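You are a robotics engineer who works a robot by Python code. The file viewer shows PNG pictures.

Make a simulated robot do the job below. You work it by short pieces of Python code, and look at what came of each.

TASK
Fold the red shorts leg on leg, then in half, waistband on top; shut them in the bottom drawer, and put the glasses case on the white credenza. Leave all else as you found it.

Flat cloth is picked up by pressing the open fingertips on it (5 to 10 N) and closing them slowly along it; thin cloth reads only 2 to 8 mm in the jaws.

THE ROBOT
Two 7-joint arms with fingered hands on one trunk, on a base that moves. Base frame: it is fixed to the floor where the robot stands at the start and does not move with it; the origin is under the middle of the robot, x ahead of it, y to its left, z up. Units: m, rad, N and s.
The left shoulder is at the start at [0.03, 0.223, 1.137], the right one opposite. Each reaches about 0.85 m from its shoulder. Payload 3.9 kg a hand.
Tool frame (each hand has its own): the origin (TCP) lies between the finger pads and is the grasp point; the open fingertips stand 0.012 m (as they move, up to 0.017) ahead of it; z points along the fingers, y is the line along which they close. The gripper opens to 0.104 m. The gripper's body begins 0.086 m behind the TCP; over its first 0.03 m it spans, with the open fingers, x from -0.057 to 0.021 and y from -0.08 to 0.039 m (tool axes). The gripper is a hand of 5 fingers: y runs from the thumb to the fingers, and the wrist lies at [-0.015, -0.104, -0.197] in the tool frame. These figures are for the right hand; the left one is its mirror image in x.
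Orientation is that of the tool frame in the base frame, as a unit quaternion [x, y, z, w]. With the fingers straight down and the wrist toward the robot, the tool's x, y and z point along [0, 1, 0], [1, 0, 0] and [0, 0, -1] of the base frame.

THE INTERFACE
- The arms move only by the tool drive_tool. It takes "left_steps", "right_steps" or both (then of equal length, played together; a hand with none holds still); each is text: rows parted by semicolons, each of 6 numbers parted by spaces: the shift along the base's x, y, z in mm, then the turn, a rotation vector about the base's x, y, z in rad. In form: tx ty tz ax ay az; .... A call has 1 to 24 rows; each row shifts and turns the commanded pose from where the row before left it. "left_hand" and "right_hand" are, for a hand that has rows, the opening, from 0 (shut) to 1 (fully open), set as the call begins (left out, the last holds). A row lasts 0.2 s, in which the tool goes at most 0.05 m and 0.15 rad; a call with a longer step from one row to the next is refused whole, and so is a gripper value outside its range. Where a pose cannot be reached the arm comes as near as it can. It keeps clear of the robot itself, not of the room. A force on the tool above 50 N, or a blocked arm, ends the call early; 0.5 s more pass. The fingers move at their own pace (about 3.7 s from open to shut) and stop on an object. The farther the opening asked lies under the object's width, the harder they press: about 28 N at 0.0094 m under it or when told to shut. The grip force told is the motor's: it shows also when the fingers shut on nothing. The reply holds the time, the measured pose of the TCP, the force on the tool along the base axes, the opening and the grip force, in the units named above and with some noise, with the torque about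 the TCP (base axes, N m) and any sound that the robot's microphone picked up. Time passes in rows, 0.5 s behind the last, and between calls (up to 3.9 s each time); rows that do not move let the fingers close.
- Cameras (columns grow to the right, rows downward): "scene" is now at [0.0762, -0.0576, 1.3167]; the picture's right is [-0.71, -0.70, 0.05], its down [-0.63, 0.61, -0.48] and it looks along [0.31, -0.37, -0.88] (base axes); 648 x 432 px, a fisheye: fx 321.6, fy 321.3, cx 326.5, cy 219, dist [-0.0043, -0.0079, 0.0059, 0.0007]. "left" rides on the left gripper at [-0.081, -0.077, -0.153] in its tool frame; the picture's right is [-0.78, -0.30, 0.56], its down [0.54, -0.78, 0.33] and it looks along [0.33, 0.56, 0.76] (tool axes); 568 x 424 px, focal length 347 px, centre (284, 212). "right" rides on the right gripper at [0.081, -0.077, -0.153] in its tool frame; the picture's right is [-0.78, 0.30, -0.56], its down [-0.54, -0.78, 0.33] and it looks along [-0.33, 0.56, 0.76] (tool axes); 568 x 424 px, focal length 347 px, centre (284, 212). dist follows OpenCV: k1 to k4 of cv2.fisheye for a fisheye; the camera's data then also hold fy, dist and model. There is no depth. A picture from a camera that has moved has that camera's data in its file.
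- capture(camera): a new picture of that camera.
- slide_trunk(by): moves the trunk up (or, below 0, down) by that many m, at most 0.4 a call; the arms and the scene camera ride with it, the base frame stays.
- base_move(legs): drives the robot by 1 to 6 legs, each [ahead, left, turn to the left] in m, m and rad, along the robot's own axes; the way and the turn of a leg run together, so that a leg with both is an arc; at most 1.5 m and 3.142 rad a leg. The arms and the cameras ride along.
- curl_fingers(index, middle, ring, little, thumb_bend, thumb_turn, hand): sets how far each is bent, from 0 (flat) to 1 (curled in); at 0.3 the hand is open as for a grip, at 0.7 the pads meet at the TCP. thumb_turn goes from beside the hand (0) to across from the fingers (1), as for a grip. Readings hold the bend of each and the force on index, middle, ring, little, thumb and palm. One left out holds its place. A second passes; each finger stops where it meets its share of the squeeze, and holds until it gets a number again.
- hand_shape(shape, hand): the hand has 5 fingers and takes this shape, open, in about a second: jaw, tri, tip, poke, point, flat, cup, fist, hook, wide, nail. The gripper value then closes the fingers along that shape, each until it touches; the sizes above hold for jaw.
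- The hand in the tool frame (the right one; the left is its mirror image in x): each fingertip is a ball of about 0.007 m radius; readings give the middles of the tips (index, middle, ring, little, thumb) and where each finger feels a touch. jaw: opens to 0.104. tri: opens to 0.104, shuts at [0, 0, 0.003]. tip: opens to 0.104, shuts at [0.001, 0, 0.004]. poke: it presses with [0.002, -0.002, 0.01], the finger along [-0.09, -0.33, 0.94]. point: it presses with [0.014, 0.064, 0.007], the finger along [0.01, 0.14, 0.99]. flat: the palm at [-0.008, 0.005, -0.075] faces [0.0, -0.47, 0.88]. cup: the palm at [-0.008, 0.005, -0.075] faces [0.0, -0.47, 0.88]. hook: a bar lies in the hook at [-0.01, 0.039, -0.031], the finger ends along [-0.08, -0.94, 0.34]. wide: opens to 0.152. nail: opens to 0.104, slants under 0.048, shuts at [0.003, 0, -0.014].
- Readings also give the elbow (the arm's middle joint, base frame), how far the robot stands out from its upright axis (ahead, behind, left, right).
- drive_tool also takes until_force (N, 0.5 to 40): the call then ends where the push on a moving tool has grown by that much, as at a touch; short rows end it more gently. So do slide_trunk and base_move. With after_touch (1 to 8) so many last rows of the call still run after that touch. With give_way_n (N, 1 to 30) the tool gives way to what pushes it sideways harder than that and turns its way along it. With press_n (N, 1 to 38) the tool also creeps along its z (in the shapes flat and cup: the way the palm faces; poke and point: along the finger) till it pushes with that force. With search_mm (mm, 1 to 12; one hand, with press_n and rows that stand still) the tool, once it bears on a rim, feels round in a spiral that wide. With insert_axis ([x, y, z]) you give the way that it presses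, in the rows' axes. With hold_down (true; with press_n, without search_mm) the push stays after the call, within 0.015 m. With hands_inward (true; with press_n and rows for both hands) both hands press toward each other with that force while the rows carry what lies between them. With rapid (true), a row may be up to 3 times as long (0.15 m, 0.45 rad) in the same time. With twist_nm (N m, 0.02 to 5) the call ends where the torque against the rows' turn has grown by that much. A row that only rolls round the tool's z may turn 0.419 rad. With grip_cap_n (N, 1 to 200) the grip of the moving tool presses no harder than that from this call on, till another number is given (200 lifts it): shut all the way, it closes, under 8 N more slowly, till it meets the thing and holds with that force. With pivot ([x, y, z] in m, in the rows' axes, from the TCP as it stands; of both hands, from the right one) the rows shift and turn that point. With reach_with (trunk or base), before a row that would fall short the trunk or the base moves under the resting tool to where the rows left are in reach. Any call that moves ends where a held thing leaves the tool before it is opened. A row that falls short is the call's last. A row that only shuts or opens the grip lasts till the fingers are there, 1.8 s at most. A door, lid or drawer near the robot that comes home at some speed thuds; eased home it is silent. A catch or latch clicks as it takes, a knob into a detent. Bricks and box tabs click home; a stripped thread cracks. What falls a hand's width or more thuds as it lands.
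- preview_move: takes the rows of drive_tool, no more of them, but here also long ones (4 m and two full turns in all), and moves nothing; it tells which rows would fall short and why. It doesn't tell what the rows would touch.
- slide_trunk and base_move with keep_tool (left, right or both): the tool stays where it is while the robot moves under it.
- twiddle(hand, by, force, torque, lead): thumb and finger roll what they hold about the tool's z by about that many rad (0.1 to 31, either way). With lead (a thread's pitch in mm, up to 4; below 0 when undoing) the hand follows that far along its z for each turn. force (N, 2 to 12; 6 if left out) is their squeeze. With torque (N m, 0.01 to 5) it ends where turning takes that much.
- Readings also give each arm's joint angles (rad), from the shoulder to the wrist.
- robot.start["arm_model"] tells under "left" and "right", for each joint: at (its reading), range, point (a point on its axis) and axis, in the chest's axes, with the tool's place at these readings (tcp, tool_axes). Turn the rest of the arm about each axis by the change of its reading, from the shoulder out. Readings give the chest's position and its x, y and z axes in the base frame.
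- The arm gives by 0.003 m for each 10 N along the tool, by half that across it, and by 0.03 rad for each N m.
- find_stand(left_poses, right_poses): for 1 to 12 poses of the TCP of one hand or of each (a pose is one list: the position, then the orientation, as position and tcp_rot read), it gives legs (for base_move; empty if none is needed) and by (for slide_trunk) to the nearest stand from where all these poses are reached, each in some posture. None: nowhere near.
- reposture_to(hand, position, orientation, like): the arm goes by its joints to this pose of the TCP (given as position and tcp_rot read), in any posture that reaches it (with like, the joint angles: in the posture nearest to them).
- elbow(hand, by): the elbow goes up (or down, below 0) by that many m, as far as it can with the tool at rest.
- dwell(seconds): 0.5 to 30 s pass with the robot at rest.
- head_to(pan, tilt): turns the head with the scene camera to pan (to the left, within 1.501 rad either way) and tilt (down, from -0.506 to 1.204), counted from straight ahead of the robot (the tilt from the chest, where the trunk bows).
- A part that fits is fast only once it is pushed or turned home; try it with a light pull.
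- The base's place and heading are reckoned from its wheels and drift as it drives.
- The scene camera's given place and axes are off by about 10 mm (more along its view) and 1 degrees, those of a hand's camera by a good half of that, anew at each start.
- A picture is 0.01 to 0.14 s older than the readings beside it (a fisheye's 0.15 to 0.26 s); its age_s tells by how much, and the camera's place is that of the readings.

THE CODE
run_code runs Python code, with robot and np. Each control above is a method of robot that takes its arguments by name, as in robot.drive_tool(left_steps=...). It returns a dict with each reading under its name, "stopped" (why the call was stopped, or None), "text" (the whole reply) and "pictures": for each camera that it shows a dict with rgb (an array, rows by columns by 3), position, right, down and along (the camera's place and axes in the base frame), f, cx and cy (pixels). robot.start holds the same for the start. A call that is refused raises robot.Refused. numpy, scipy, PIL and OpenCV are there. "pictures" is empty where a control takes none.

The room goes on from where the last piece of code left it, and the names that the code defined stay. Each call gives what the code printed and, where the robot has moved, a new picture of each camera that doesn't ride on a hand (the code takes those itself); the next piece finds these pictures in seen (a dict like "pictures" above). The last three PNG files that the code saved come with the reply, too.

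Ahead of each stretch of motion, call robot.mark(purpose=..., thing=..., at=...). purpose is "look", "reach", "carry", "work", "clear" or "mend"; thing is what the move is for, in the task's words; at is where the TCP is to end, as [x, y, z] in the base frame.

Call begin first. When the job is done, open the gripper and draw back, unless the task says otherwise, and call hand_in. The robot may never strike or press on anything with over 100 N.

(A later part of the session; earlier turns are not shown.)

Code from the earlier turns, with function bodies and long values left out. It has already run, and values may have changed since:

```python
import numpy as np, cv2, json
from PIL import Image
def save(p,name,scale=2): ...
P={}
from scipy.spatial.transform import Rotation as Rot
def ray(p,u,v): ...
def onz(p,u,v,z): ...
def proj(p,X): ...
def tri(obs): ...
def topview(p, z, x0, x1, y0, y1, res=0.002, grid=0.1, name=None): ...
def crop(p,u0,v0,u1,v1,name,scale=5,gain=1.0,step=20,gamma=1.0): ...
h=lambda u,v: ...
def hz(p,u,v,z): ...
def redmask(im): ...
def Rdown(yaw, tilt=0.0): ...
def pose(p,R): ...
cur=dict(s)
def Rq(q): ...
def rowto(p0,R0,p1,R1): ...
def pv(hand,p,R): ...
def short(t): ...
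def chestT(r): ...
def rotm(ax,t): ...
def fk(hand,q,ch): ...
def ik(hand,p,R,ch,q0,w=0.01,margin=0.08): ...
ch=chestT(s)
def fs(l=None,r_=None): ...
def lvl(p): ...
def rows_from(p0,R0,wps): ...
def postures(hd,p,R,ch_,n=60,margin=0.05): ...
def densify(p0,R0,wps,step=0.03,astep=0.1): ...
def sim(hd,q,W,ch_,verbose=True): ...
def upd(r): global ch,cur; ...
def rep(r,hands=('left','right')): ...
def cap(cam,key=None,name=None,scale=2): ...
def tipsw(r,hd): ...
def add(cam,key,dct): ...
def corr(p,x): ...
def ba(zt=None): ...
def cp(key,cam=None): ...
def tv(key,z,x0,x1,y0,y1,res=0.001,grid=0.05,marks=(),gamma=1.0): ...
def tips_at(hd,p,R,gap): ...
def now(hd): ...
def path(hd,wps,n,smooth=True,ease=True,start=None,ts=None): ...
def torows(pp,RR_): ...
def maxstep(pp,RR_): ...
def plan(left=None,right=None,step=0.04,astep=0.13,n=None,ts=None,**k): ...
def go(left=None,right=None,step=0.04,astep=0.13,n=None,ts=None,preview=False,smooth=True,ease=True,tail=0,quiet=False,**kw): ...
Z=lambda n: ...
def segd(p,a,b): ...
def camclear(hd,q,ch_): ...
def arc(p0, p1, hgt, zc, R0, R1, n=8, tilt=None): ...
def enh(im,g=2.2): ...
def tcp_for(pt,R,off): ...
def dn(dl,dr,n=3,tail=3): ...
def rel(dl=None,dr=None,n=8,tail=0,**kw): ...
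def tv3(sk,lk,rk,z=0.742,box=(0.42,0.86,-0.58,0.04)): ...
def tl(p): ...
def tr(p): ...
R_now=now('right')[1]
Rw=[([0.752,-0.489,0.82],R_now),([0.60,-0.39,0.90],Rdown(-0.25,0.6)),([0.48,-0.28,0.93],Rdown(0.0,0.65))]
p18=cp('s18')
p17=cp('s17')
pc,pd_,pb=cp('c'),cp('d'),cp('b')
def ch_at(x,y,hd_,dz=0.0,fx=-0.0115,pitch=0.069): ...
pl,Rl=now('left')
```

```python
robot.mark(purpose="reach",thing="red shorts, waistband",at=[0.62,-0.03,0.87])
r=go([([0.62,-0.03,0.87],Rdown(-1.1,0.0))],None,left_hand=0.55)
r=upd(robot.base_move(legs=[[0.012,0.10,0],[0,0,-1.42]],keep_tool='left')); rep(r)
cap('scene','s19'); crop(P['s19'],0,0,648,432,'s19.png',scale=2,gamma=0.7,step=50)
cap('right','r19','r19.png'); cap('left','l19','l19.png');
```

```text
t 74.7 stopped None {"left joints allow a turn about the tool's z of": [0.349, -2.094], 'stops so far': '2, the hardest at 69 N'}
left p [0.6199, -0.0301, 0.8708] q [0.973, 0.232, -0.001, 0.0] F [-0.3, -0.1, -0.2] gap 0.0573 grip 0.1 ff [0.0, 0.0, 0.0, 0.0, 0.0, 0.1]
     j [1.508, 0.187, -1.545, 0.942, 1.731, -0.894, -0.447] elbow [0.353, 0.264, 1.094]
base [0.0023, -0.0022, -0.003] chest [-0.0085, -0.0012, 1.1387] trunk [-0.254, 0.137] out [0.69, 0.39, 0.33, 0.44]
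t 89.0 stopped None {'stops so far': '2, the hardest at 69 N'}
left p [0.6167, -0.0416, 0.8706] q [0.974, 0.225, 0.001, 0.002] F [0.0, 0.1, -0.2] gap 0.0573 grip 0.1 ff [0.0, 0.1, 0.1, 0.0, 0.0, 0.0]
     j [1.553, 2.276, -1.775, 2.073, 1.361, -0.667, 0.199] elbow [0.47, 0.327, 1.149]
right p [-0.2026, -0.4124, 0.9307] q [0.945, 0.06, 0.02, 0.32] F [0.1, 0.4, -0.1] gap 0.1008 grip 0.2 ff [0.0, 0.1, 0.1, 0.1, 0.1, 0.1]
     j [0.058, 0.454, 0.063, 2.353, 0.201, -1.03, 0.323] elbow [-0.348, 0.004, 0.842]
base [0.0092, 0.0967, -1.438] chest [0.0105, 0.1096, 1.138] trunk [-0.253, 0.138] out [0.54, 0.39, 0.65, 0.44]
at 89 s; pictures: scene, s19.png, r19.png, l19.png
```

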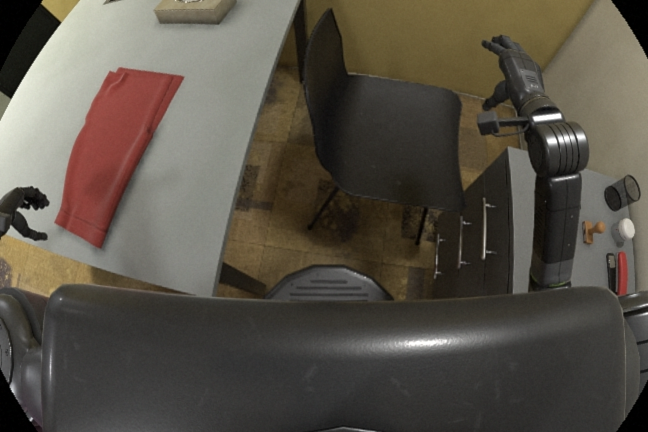

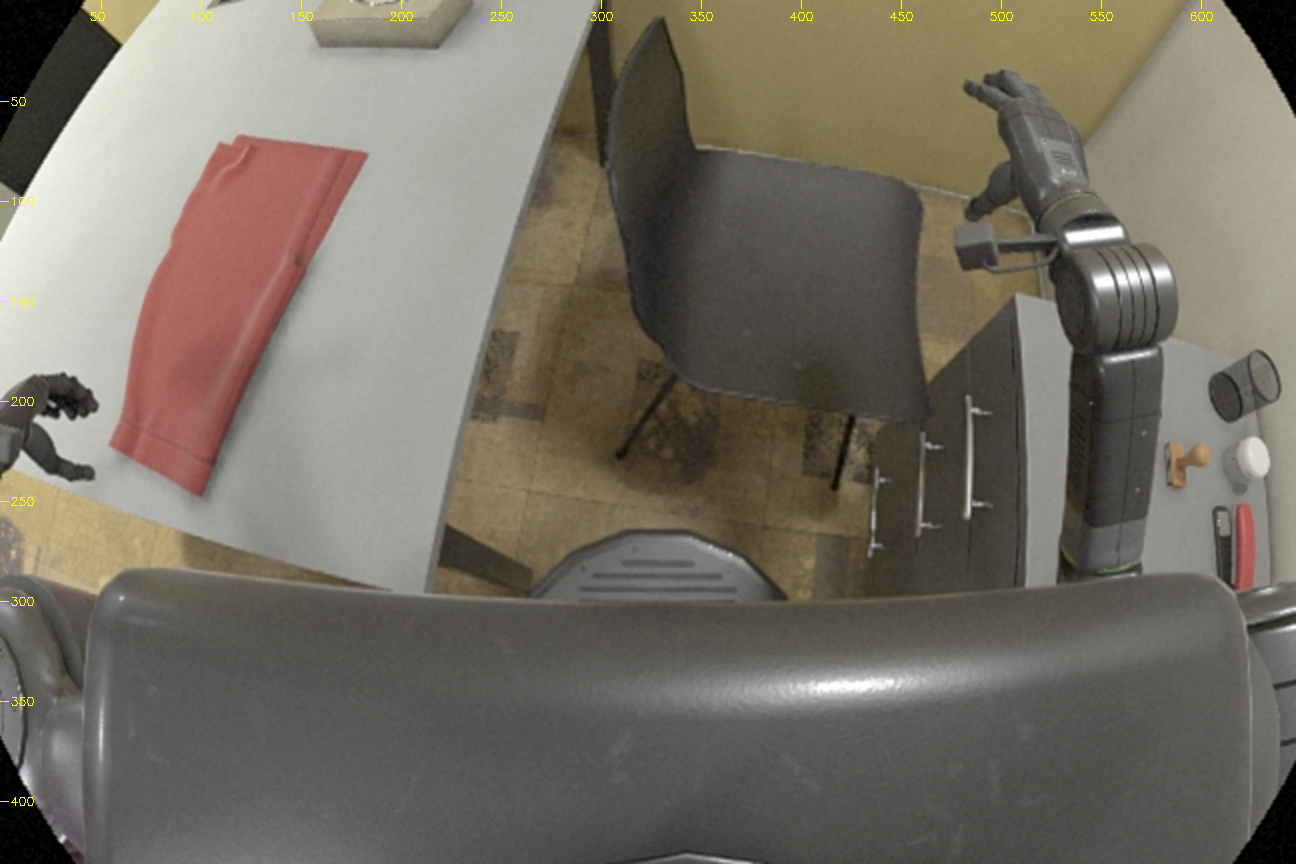

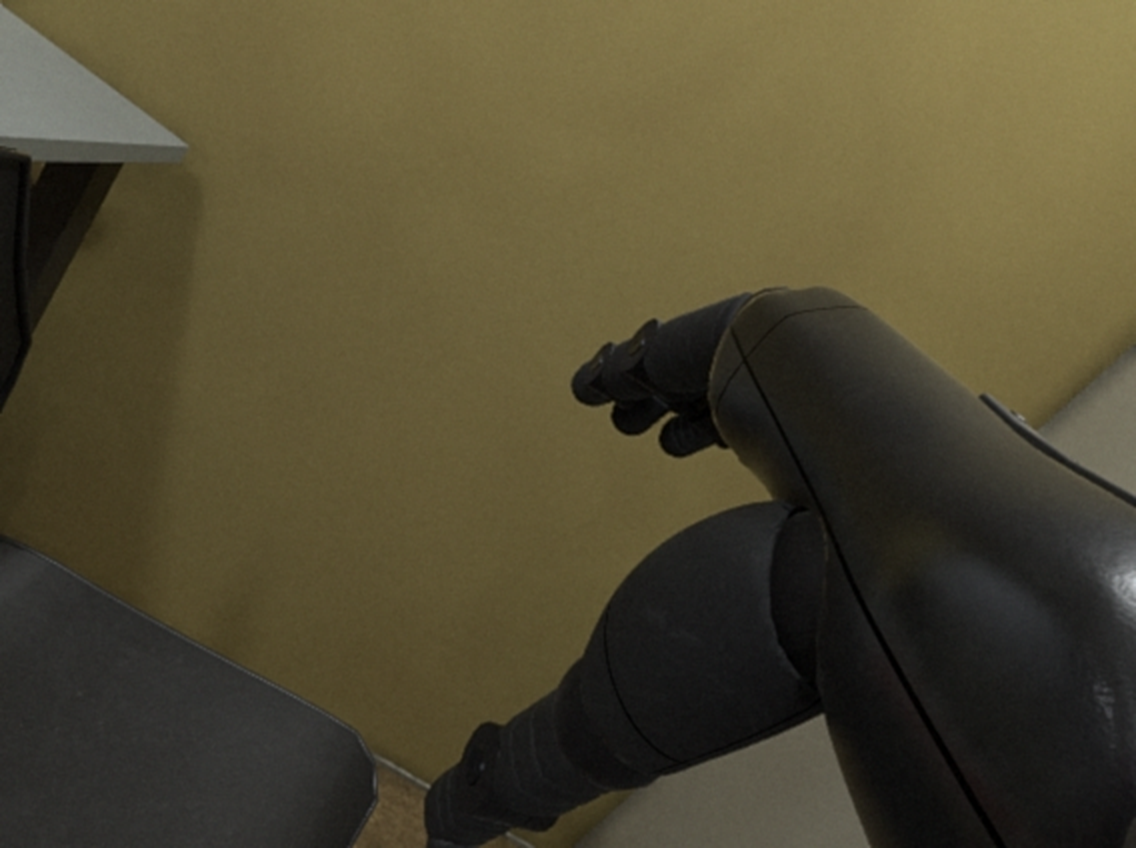

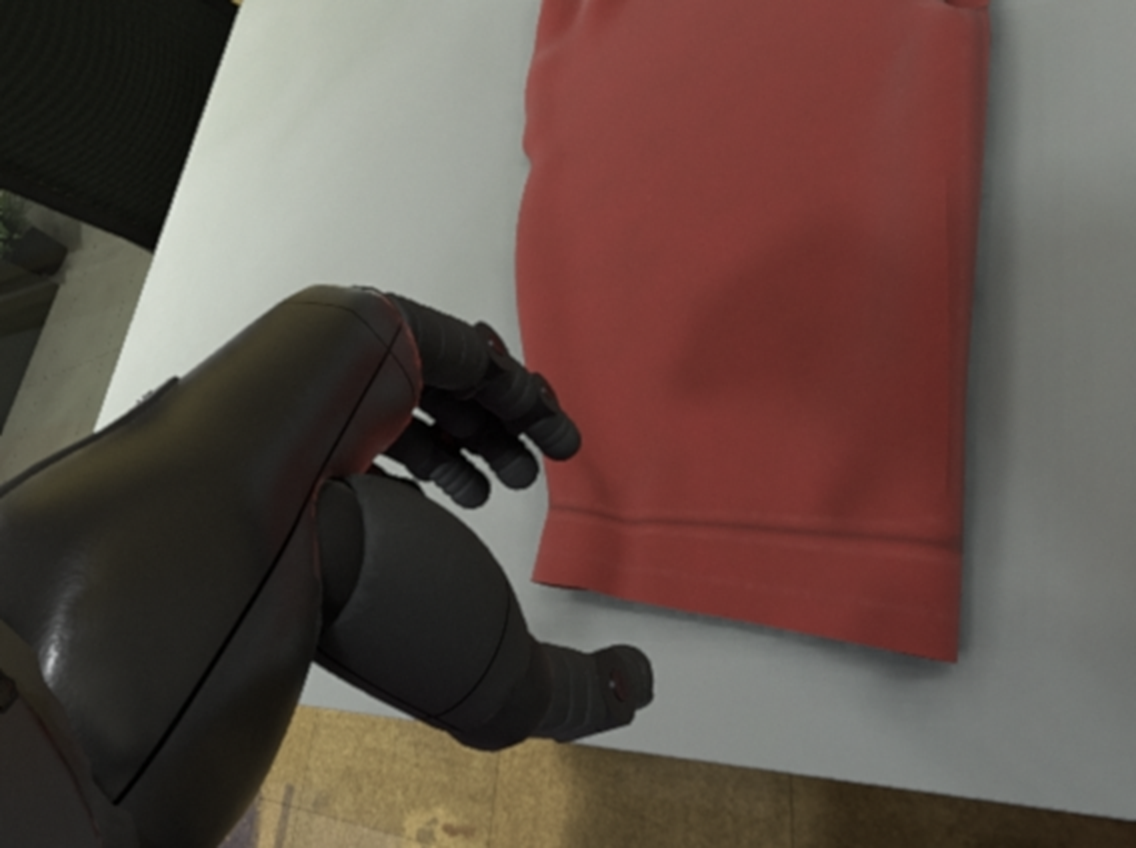

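```python
p19=cp('s19')
print('chair feet',hz(p19,620,458,0),hz(p19,835,489,0))
print('table leg',hz(p19,530,570,0),'table edge',hz(p19,425,592,0.73),hz(p19,590,5,0.73))
print('cab corner',tri([(p19,*h(1016,292)),(cp('d'),*h(958,634))]))
print('stamp knob',tri([(p19,*h(1199,454)),(cp('d'),*h(1161,747))]),'stapler end',tri([(p19,*h(1243,505)),(cp('d'),*h(1214,776))]))
for z in (0.42,0.45,0.48): print(z,'seat',[hz(p19,u,v,z)[:2].round(3).tolist() for u,v in[(927,420),(921,195),(690,385),(697,150)]])
crop(P['s19'],400,130,540,310,'c1.png',scale=6,step=10,gamma=0.55)
Image.fromarray(np.hstack([enh(tv(k,0.738,0.42,0.86,-0.6,0.04,res=0.001)) for k in('s19','l19')])).save('top.png')
crop(P['s19'],80,55,200,145,'c2.png',scale=8,step=10,gain=1.2)
```

```text
chair feet [ 0.1537 -0.3327  0.    ] [-0.3137 -0.3286  0.    ]
table leg [ 0.3018 -0.0672  0.    ] table edge [0.247  0.0169 0.73  ] [ 0.2486 -0.8344  0.73  ]
cab corner (array([-0.3908, -0.4587,  0.6568]), [0.0022, 0.0022])
stamp knob (array([-0.6675, -0.2556,  0.7008]), [0.0006, 0.0006]) stapler end (array([-0.7842, -0.1992,  0.6858]), [0.0006, 0.0006])
0.42 seat [[-0.352, -0.35], [-0.361, -0.805], [0.027, -0.35], [0.069, -0.822]]
0.45 seat [[-0.339, -0.338], [-0.348, -0.778], [0.027, -0.338], [0.068, -0.794]]
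0.48 seat [[-0.326, -0.325], [-0.335, -0.751], [0.027, -0.326], [0.067, -0.766]]
at 89 s; pictures: c1.png, top.png, c2.png
```

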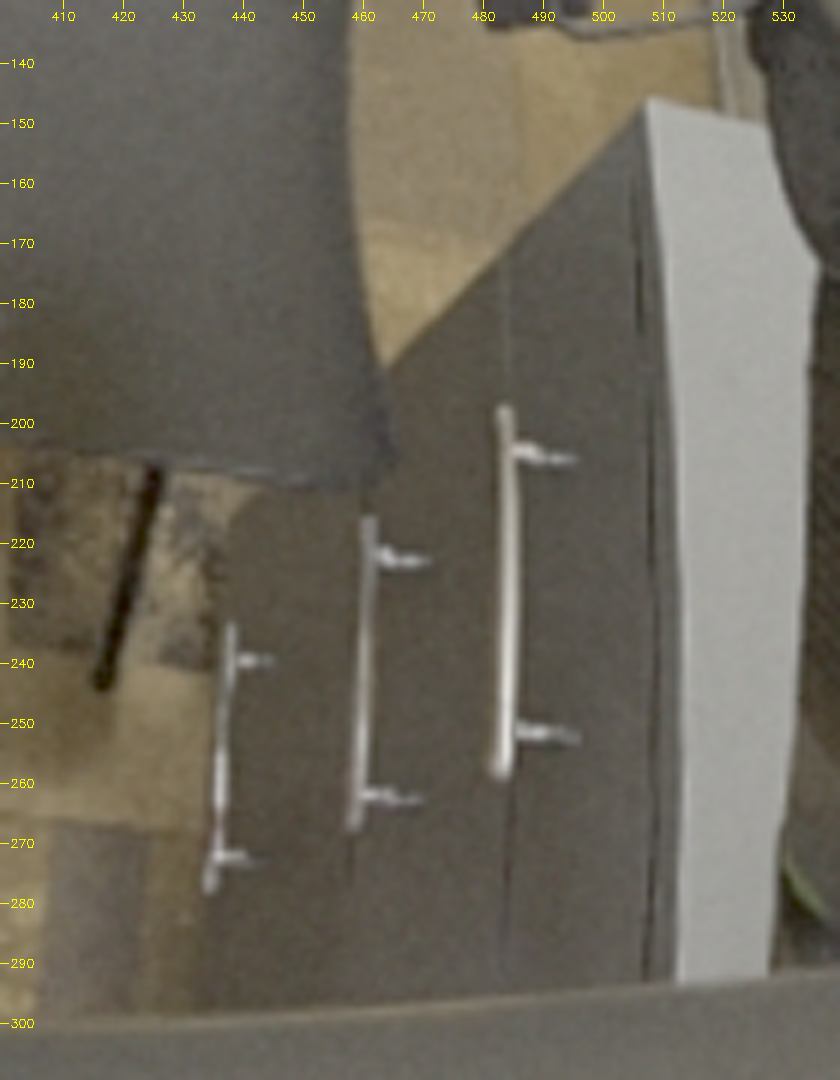

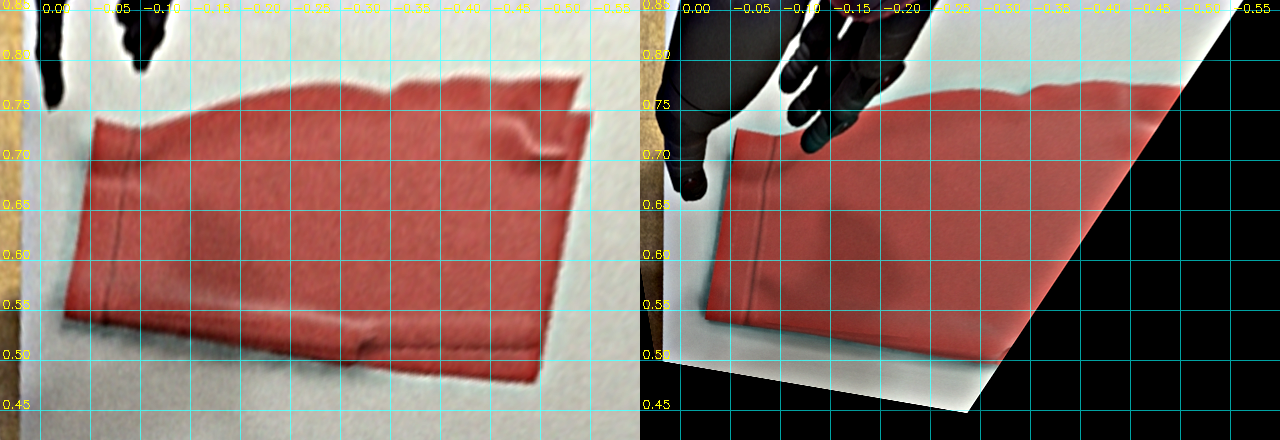

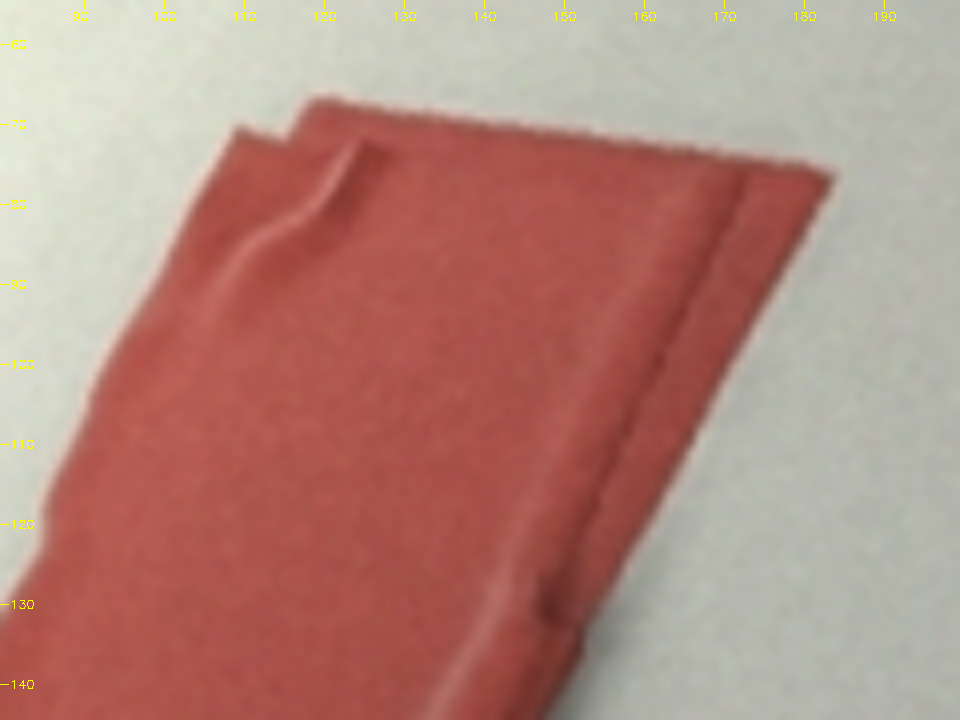

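```python
e2=np.array([-0.16,-0.987,0]); e1=np.array([0.987,-0.16,0]); YW=np.arctan2(e2[1],e2[0])
W0=np.array([0.638,-0.040,0.0])
pP=W0+0.041*e2+[0,0,0.772]
Lw=[(pP+[0,0.01,0.05],Rdown(YW+0.15)),(pP,Rdown(YW))]
W=Lw+[(pP+[0,0,-0.025],Rdown(YW)),([0.625,-0.13,0.85],Rdown(YW,0.2)),([0.60,-0.28,0.91],Rdown(YW,0.2)),([0.582,-0.39,0.84],Rdown(YW+0.05,0.05)),([0.572,-0.445,0.775],Rdown(YW+0.1)),([0.56,-0.53,0.77],Rdown(-1.35,0.55))]
go(W,None,preview=True)
robot.mark(purpose="reach",thing="red shorts, waistband",at=list(map(float,pP)))
upd(robot.head_to(pan=0.75,tilt=0.95))
r=go(Lw,None,left_hand=0.5,n=9)
cap('left','l20','l20.png'); cap('scene','s20','s20.png')
tp=tipsw(cur,'left')
Image.fromarray(np.hstack([enh(tv('s20',0.738,0.42,0.86,-0.6,0.04,res=0.001,marks=tp)),enh(tv('l20',0.738,0.53,0.75,-0.25,0.04,res=0.0005,marks=tp))])).save('top.png')
```

```text
24 rows: ['every row is in reach']
t 92.8 stopped None {"left joints allow a turn about the tool's z of": [2.443, -0.349], 'stops so far': '2, the hardest at 69 N'}
left p [0.6309, -0.0805, 0.7722] q [0.997, -0.079, 0.004, -0.001] F [0.0, 0.4, -0.2] gap 0.0518 grip 0.0 ff [0.0, 0.0, 0.0, 0.0, 0.0, 0.0]
     j [1.843, 2.011, -2.194, 1.63, 2.03, -0.674, -0.993] elbow [0.521, 0.256, 1.099]
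base [0.0092, 0.0967, -1.438] chest [0.011, 0.1092, 1.138] trunk [-0.253, 0.138] out [0.54, 0.39, 0.69, 0.44]
at 93 s; pictures: scene, l20.png, s20.png, top.png
```

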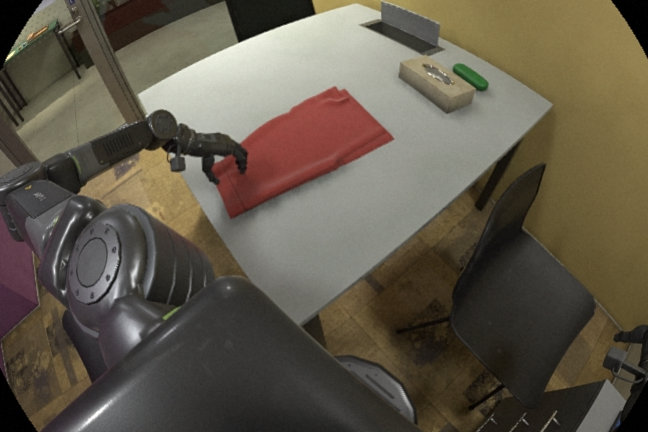

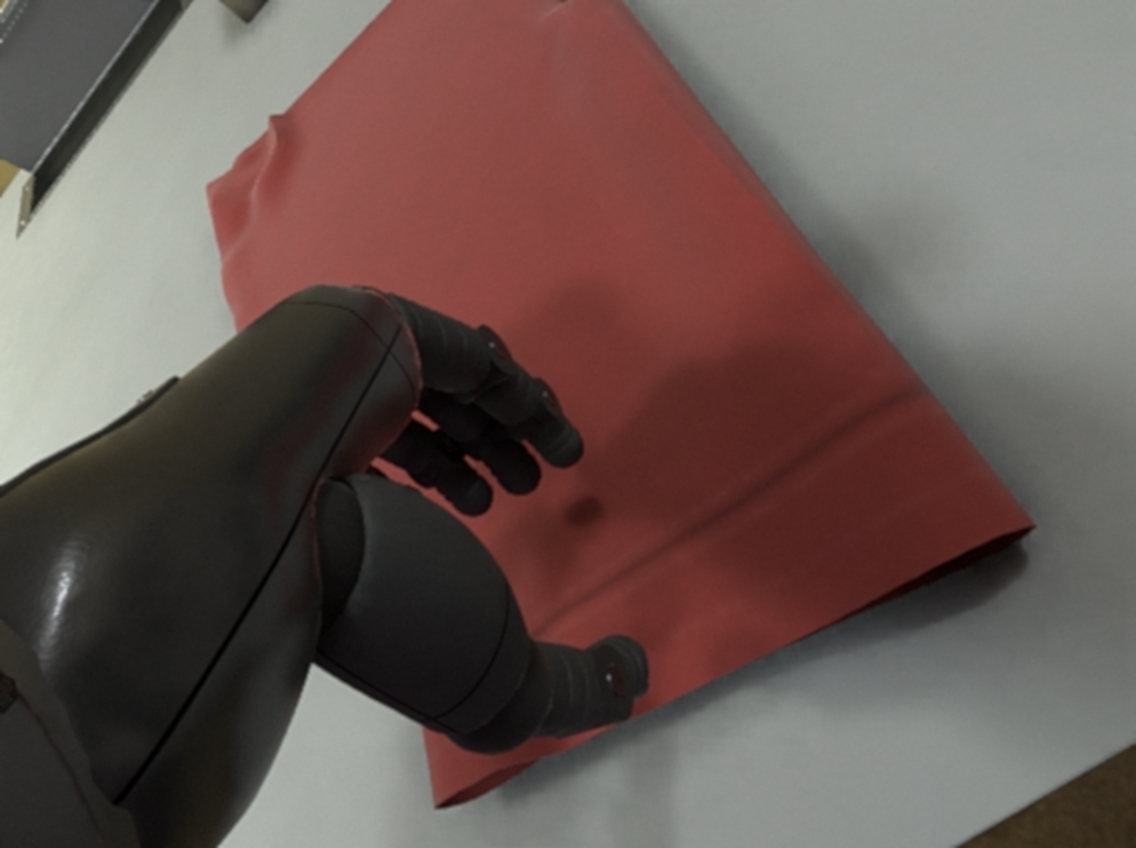

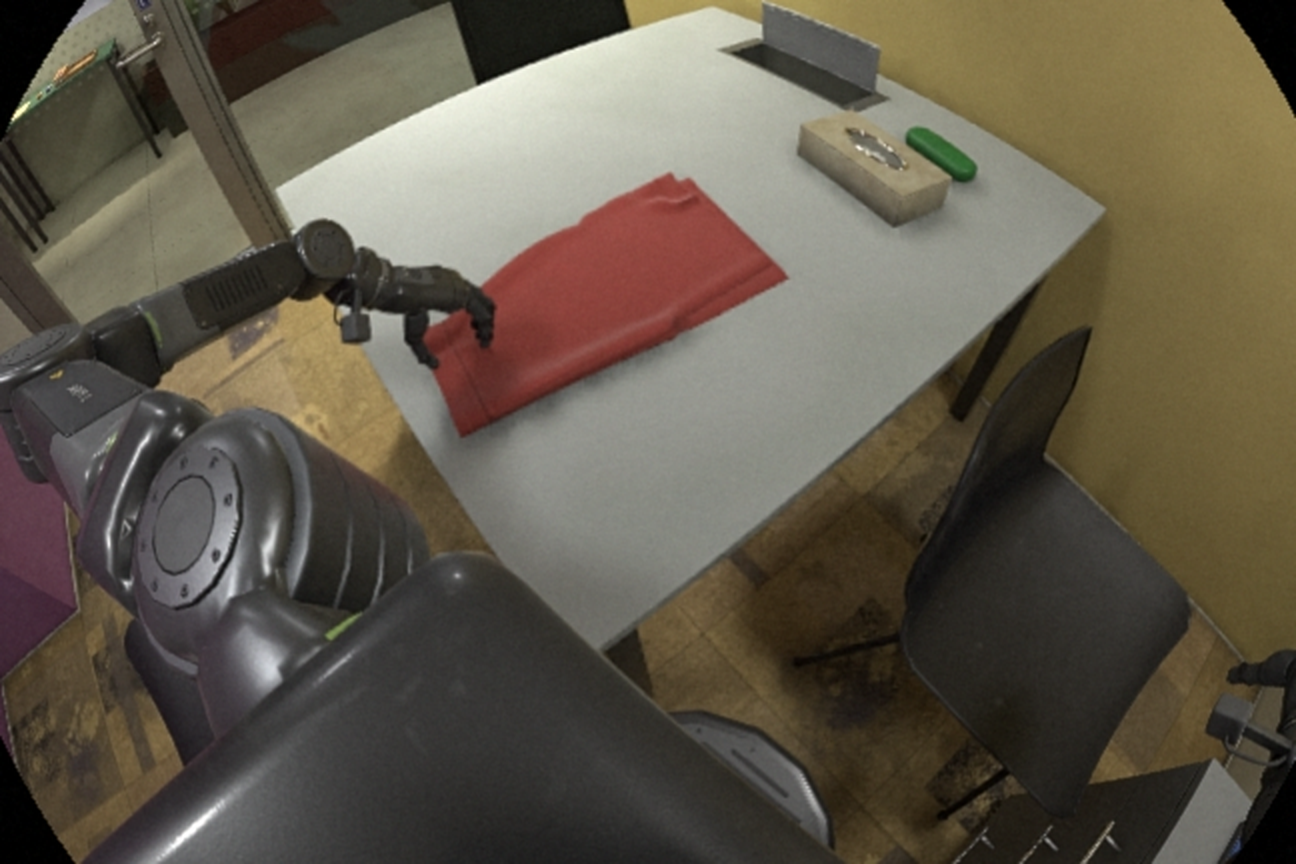

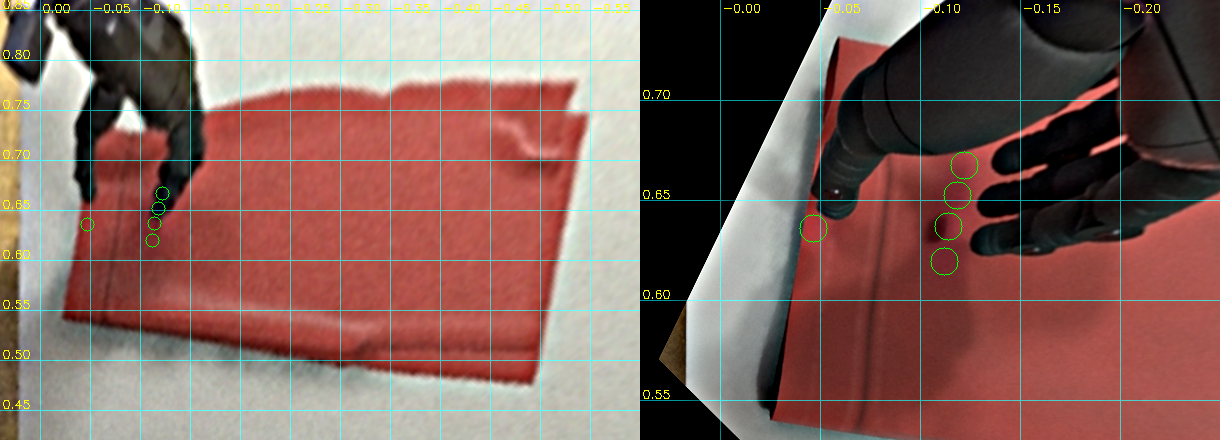

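```python
robot.mark(purpose="work",thing="red shorts, pinch the waistband",at=[0.631,-0.087,0.746])
r=upd(robot.drive_tool(left_steps='0 -3 -4 0 0 0; 0 -3 -4 0 0 0; '+Z(9),press_n=8,grip_cap_n=14)); rep(r,['left'])
cap('left','l21','l21.png')
r=upd(robot.drive_tool(left_steps=Z(12),press_n=8,left_hand=0)); rep(r,['left']); print(r['left_fingertips'])
cap('left','l22','l22.png'); cap('scene','s22'); crop(P['s22'],170,110,330,240,'c1.png',scale=7,gain=1.3)
```

```text
t 95.6 stopped None {'left_mean force': [-0.26, 0.87, 4.36], 'right_mean force': [0.05, 0.47, -0.19], "left joints allow a turn about the tool's z of": [2.269, -0.175], 'stops so far': '2, the hardest at 69 N'}
left p [0.6312, -0.0875, 0.7455] q [0.997, -0.078, 0.004, -0.001] F [-0.6, 1.4, 8.6] gap 0.0527 grip 0.1 ff [0.0, 0.0, 0.0, 0.0, 0.0, 0.0]
     j [1.913, 1.958, -2.335, 1.569, 2.091, -0.606, -1.058] elbow [0.528, 0.24, 1.093]
base [0.0092, 0.0967, -1.438] chest [0.0097, 0.1096, 1.138] trunk [-0.253, 0.138] out [0.54, 0.39, 0.69, 0.44]
t 100.6 stopped None {'left_mean force': [-0.38, -0.48, 8.85], 'right_mean force': [0.13, 0.46, -0.14], "left joints allow a turn about the tool's z of": [2.269, -0.175], 'stops so far': '2, the hardest at 69 N'}
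left p [0.6314, -0.0886, 0.747] q [0.997, -0.078, 0.001, 0.001] F [-0.1, -0.8, 8.5] gap 0.0 grip 13.8 ff [0.0, 0.0, 0.0, 0.0, 0.0, 0.1]
     j [1.915, 1.958, -2.332, 1.567, 2.096, -0.613, -1.058] elbow [0.529, 0.239, 1.093]
base [0.0092, 0.0967, -1.438] chest [0.0098, 0.1093, 1.138] trunk [-0.253, 0.138] out [0.54, 0.39, 0.69, 0.44]
[[-0.0068, 0.0015, 0.0031], [0.0101, 0.0014, 0.0045], [0.0269, 0.0001, 0.0001], [0.0426, 0.0004, -0.0125], [0.0012, -0.0211, 0.0043]]
at 101 s; pictures: scene, l21.png, l22.png, c1.png
```

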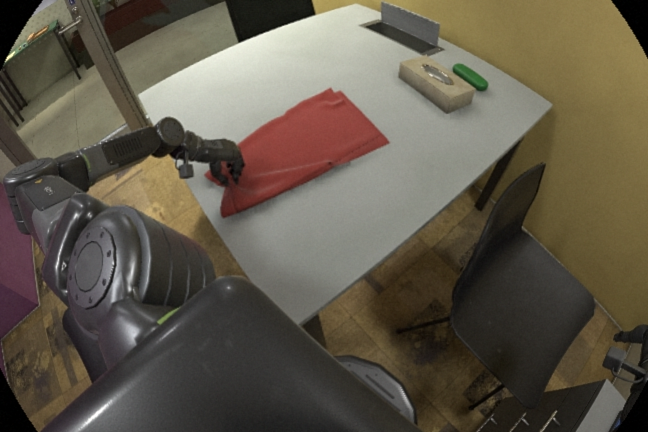

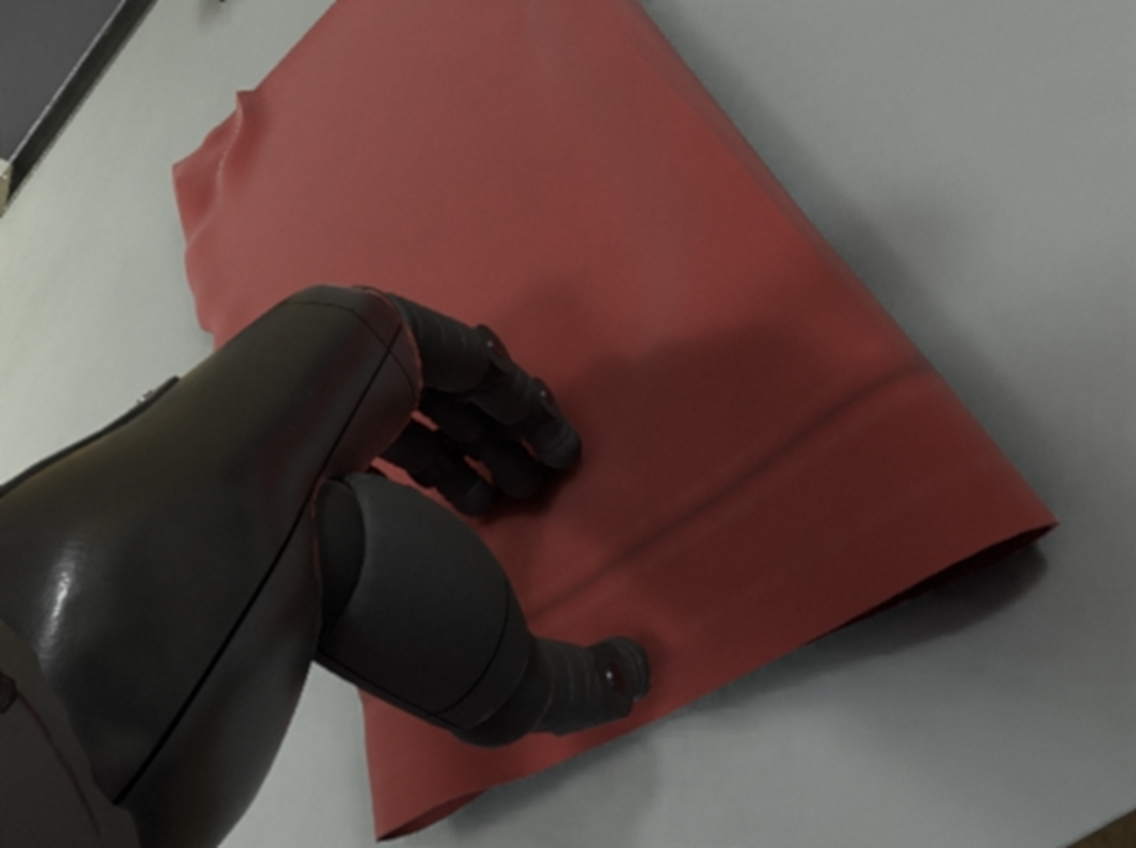

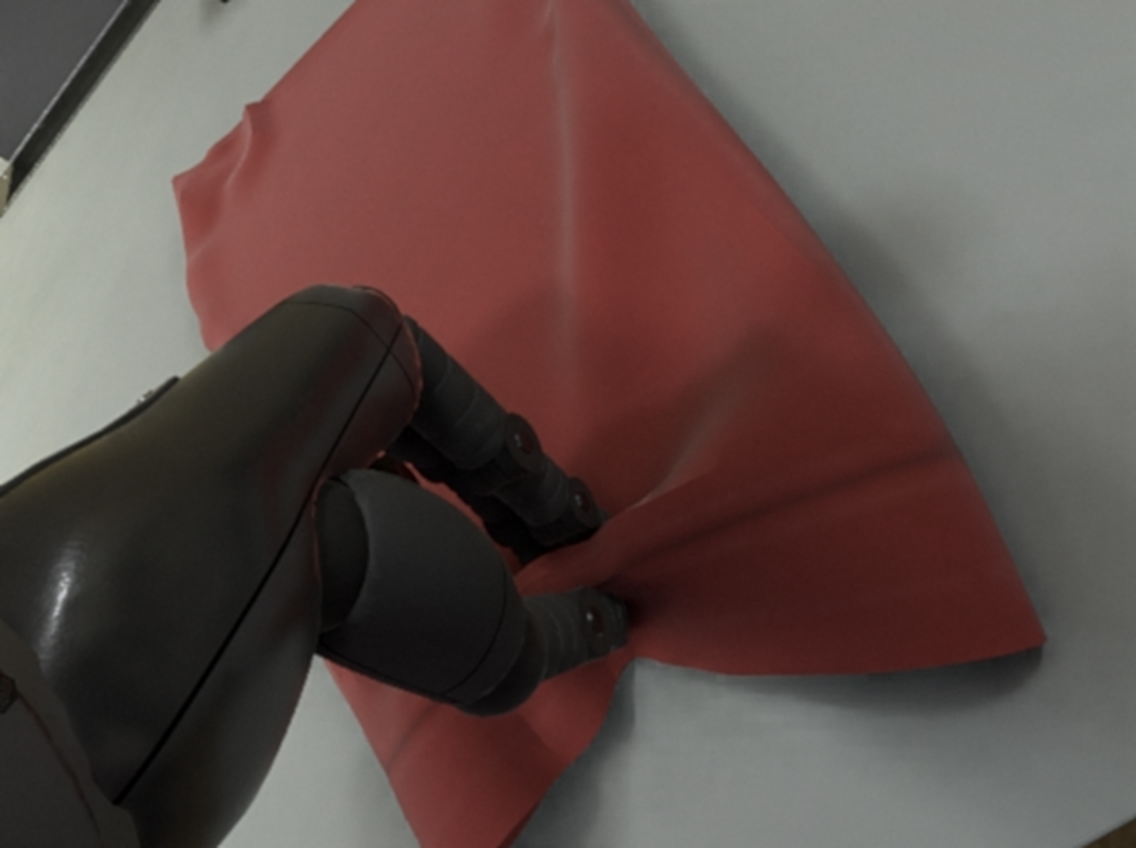

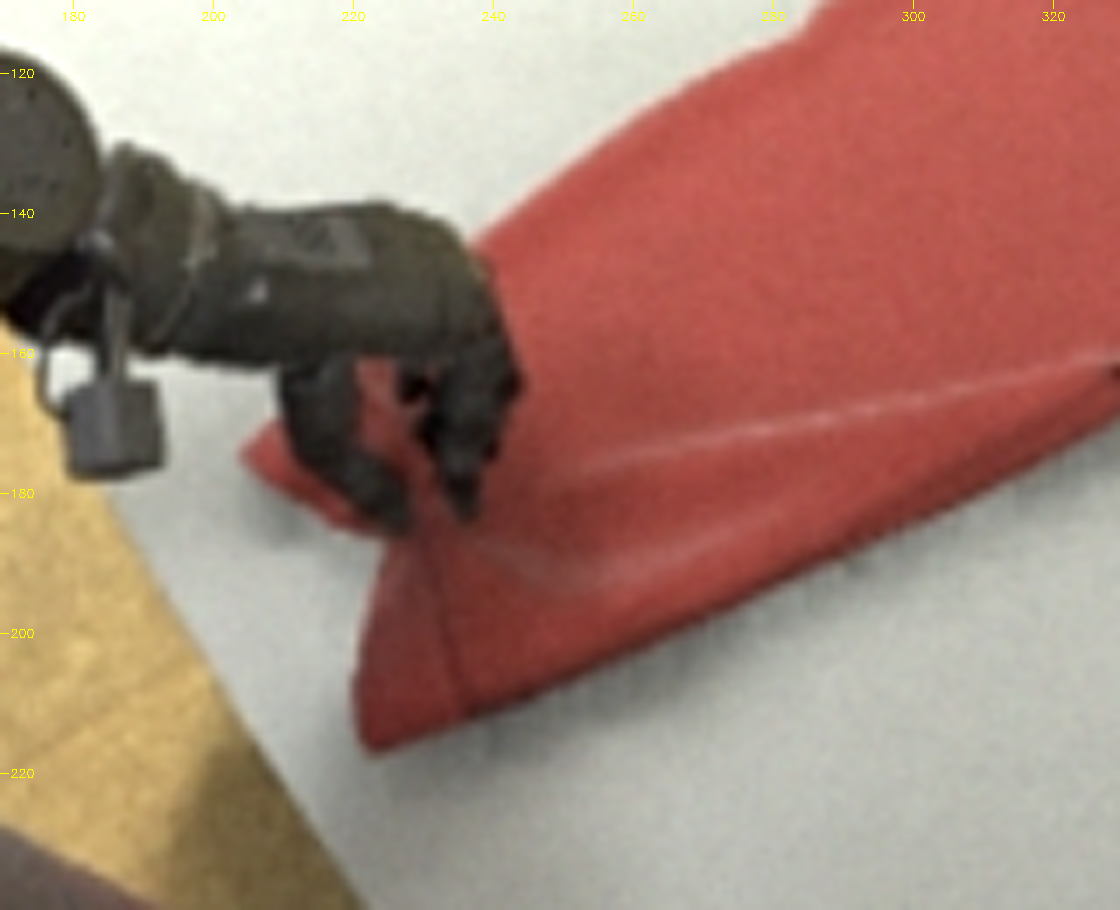

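```python
p0,_=now('left')
Lw=[(p0-0.008*e2+[0,0,0.03],Rdown(YW,0.05)),(p0-0.03*e2+[0,0,0.095],Rdown(YW,0.2))]
go(Lw,None,step=0.015,preview=True)
robot.mark(purpose="work",thing="red shorts, fold in half",at=list(map(float,Lw[-1][0])))
r=go(Lw,None,step=0.015); print(r['left_fingertips'])
cap('left','l23','l23.png'); cap('scene','s23'); crop(P['s23'],150,70,410,250,'c1.png',scale=5,gain=1.3)
Image.fromarray(enh(tv('s23',0.738,0.42,0.86,-0.6,0.04,res=0.001))).save('top.png')
```

```text
9 rows: ['every row is in reach']
t 103.4 stopped None {"left joints allow a turn about the tool's z of": [2.443, -0.524], 'stops so far': '2, the hardest at 69 N'}
left p [0.6352, -0.0582, 0.8381] q [0.992, -0.081, -0.011, 0.099] F [-0.3, -0.1, -1.1] gap 0.0 grip 14.0 ff [0.1, 0.0, 0.0, 0.0, 0.1, 0.0]
     j [1.897, 2.21, -2.016, 1.665, 2.175, -0.852, -1.164] elbow [0.485, 0.305, 1.082]
base [0.0092, 0.0967, -1.438] chest [0.011, 0.1094, 1.138] trunk [-0.253, 0.138] out [0.54, 0.39, 0.71, 0.44]
[[-0.0059, 0.0, 0.0022], [0.0117, 0.0012, 0.005], [0.0269, 0.0001, 0.0001], [0.0426, 0.0004, -0.0125], [0.0034, -0.019, 0.0037]]
at 104 s; pictures: scene, l23.png, c1.png, top.png
```

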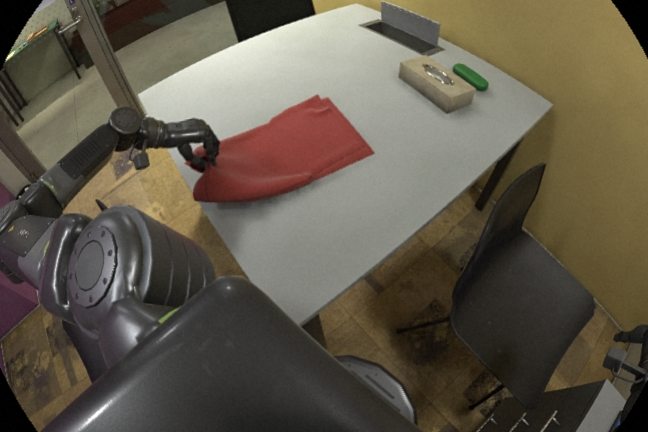

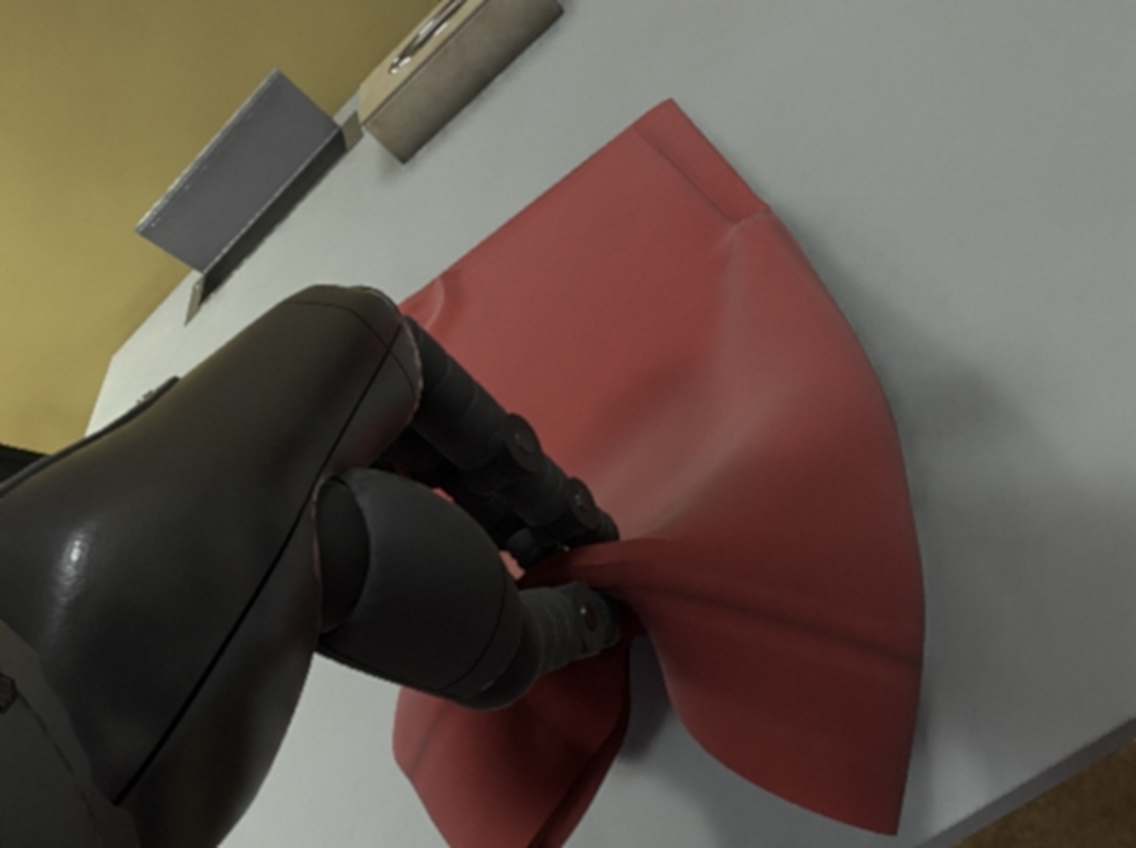

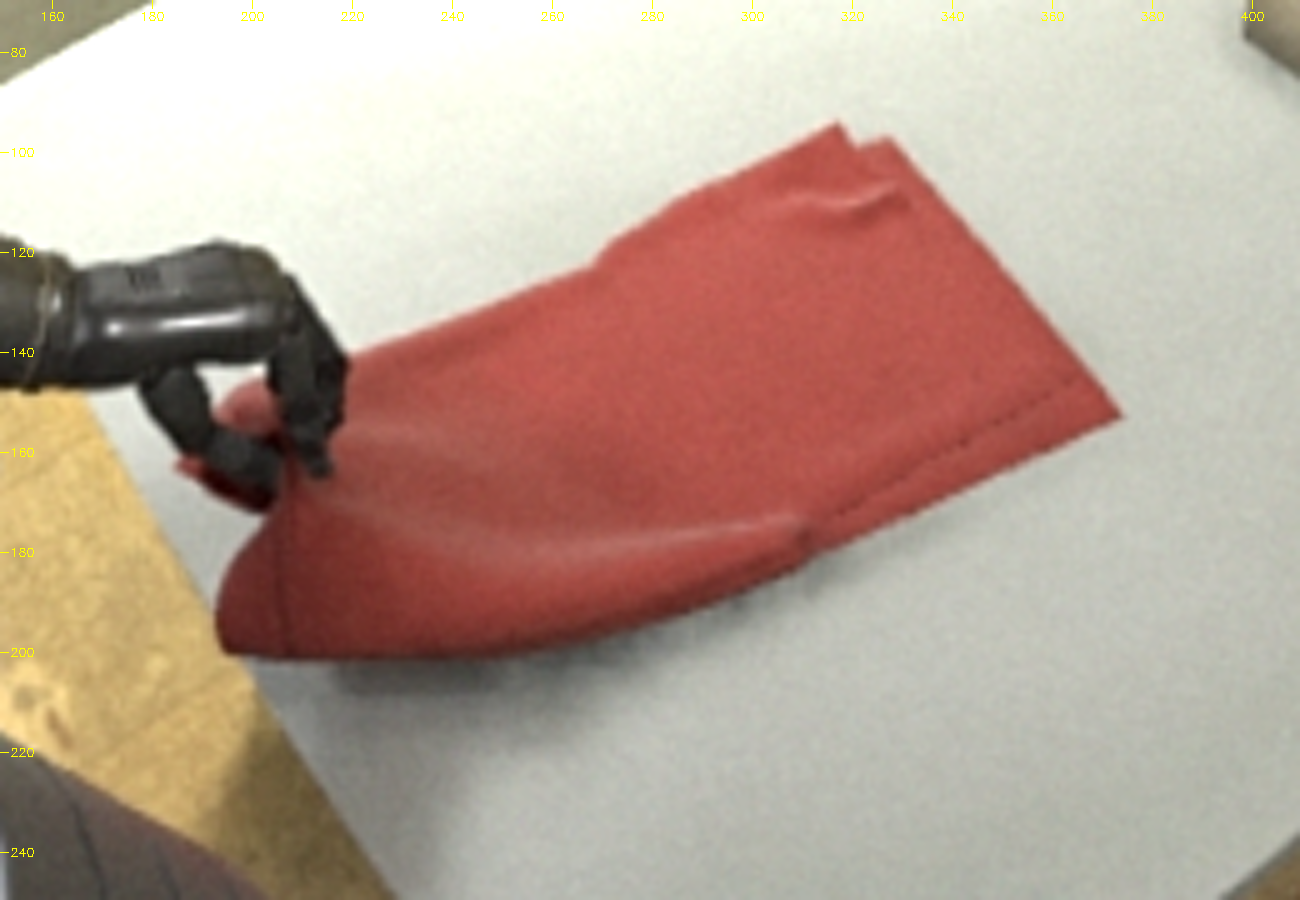

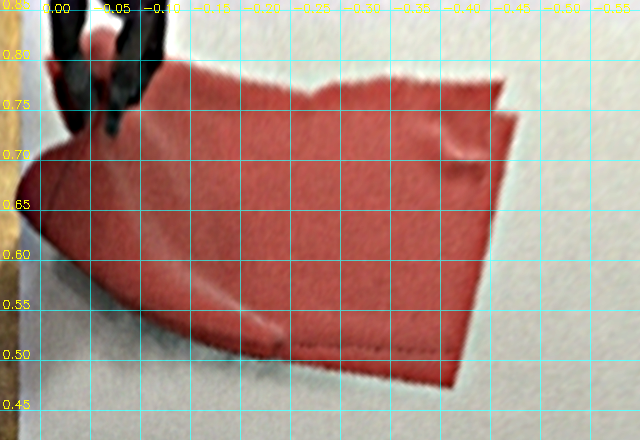

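```python
Lw=[([0.622,-0.12,0.872],Rdown(YW,0.2)),([0.603,-0.20,0.885],Rdown(YW,0.1)),([0.588,-0.275,0.858],Rdown(YW,-0.15)),([0.579,-0.322,0.815],Rdown(YW,-0.35)),([0.576,-0.339,0.78],Rdown(YW,-0.45))]
print(sim('left',np.array(cur['left_joint angles']),Lw,ch)[1:])
t=go(Lw,None,step=0.025,preview=True)
if 'every row' in t:
    robot.mark(purpose="work",thing="red shorts, fold in half",at=list(map(float,Lw[-1][0])))
    r=go(Lw,None,step=0.025); print(r['left_fingertips'])
    cap('left','l24','l24.png'); cap('scene','s24'); crop(P['s24'],190,50,420,230,'c1.png',scale=5,gain=1.3)
    Image.fromarray(np.hstack([enh(tv(k,0.745,0.42,0.86,-0.6,0.04,res=0.001)) for k in('s24','l24')])).save('top.png')
```

```text
[ 0.622 -0.12   0.872] [ 1.83  2.08 -1.93  1.74  2.1  -0.77 -0.94] 0.0 0.0 elbow [0.51 0.28 1.1 ]
    [ 0.603 -0.2    0.885] [ 1.75  1.83 -1.85  1.72  1.9  -0.74 -0.59] 0.0 0.0 elbow [0.55 0.21 1.12]
    [ 0.588 -0.275  0.858] [ 1.72  1.46 -1.87  1.51  1.74 -0.88 -0.32] 0.0 0.0 elbow [0.57 0.09 1.13]
    [ 0.579 -0.322  0.815] [ 1.64  1.16 -1.91  1.2   1.78 -0.97 -0.3 ] 0.0 0.0 elbow [ 0.55 -0.01  1.13]
    [ 0.576 -0.339  0.78 ] [ 1.55  0.99 -1.92  0.99  1.84 -1.01 -0.36] 0.0 0.0 elbow [ 0.53 -0.06  1.11]
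(np.float64(2.430502510863468e-06), np.float64(1.0861308428371923))
18 rows: ['every row is in reach']
t 108.2 stopped None {"left joints allow a turn about the tool's z of": [0.524, -2.094], 'stops so far': '2, the hardest at 69 N'}
left p [0.576, -0.3394, 0.7801] q [0.971, -0.079, 0.019, -0.223] F [0.2, 0.2, -0.7] gap 0.0 grip 13.5 ff [0.0, 0.0, 0.0, 0.0, 0.0, 0.0]
     j [1.538, 1.007, -1.876, 0.998, 1.812, -1.028, -0.356] elbow [0.525, -0.056, 1.108]
base [0.0092, 0.0967, -1.438] chest [0.0109, 0.1065, 1.1361] trunk [-0.253, 0.138] out [0.59, 0.39, 0.57, 0.44]
[[-0.0059, -0.0014, 0.0028], [0.0109, 0.0007, 0.004], [0.0269, 0.0001, 0.0001], [0.0426, 0.0004, -0.0125], [0.0034, -0.019, 0.0037]]
at 108 s; pictures: scene, l24.png, c1.png, top.png
```

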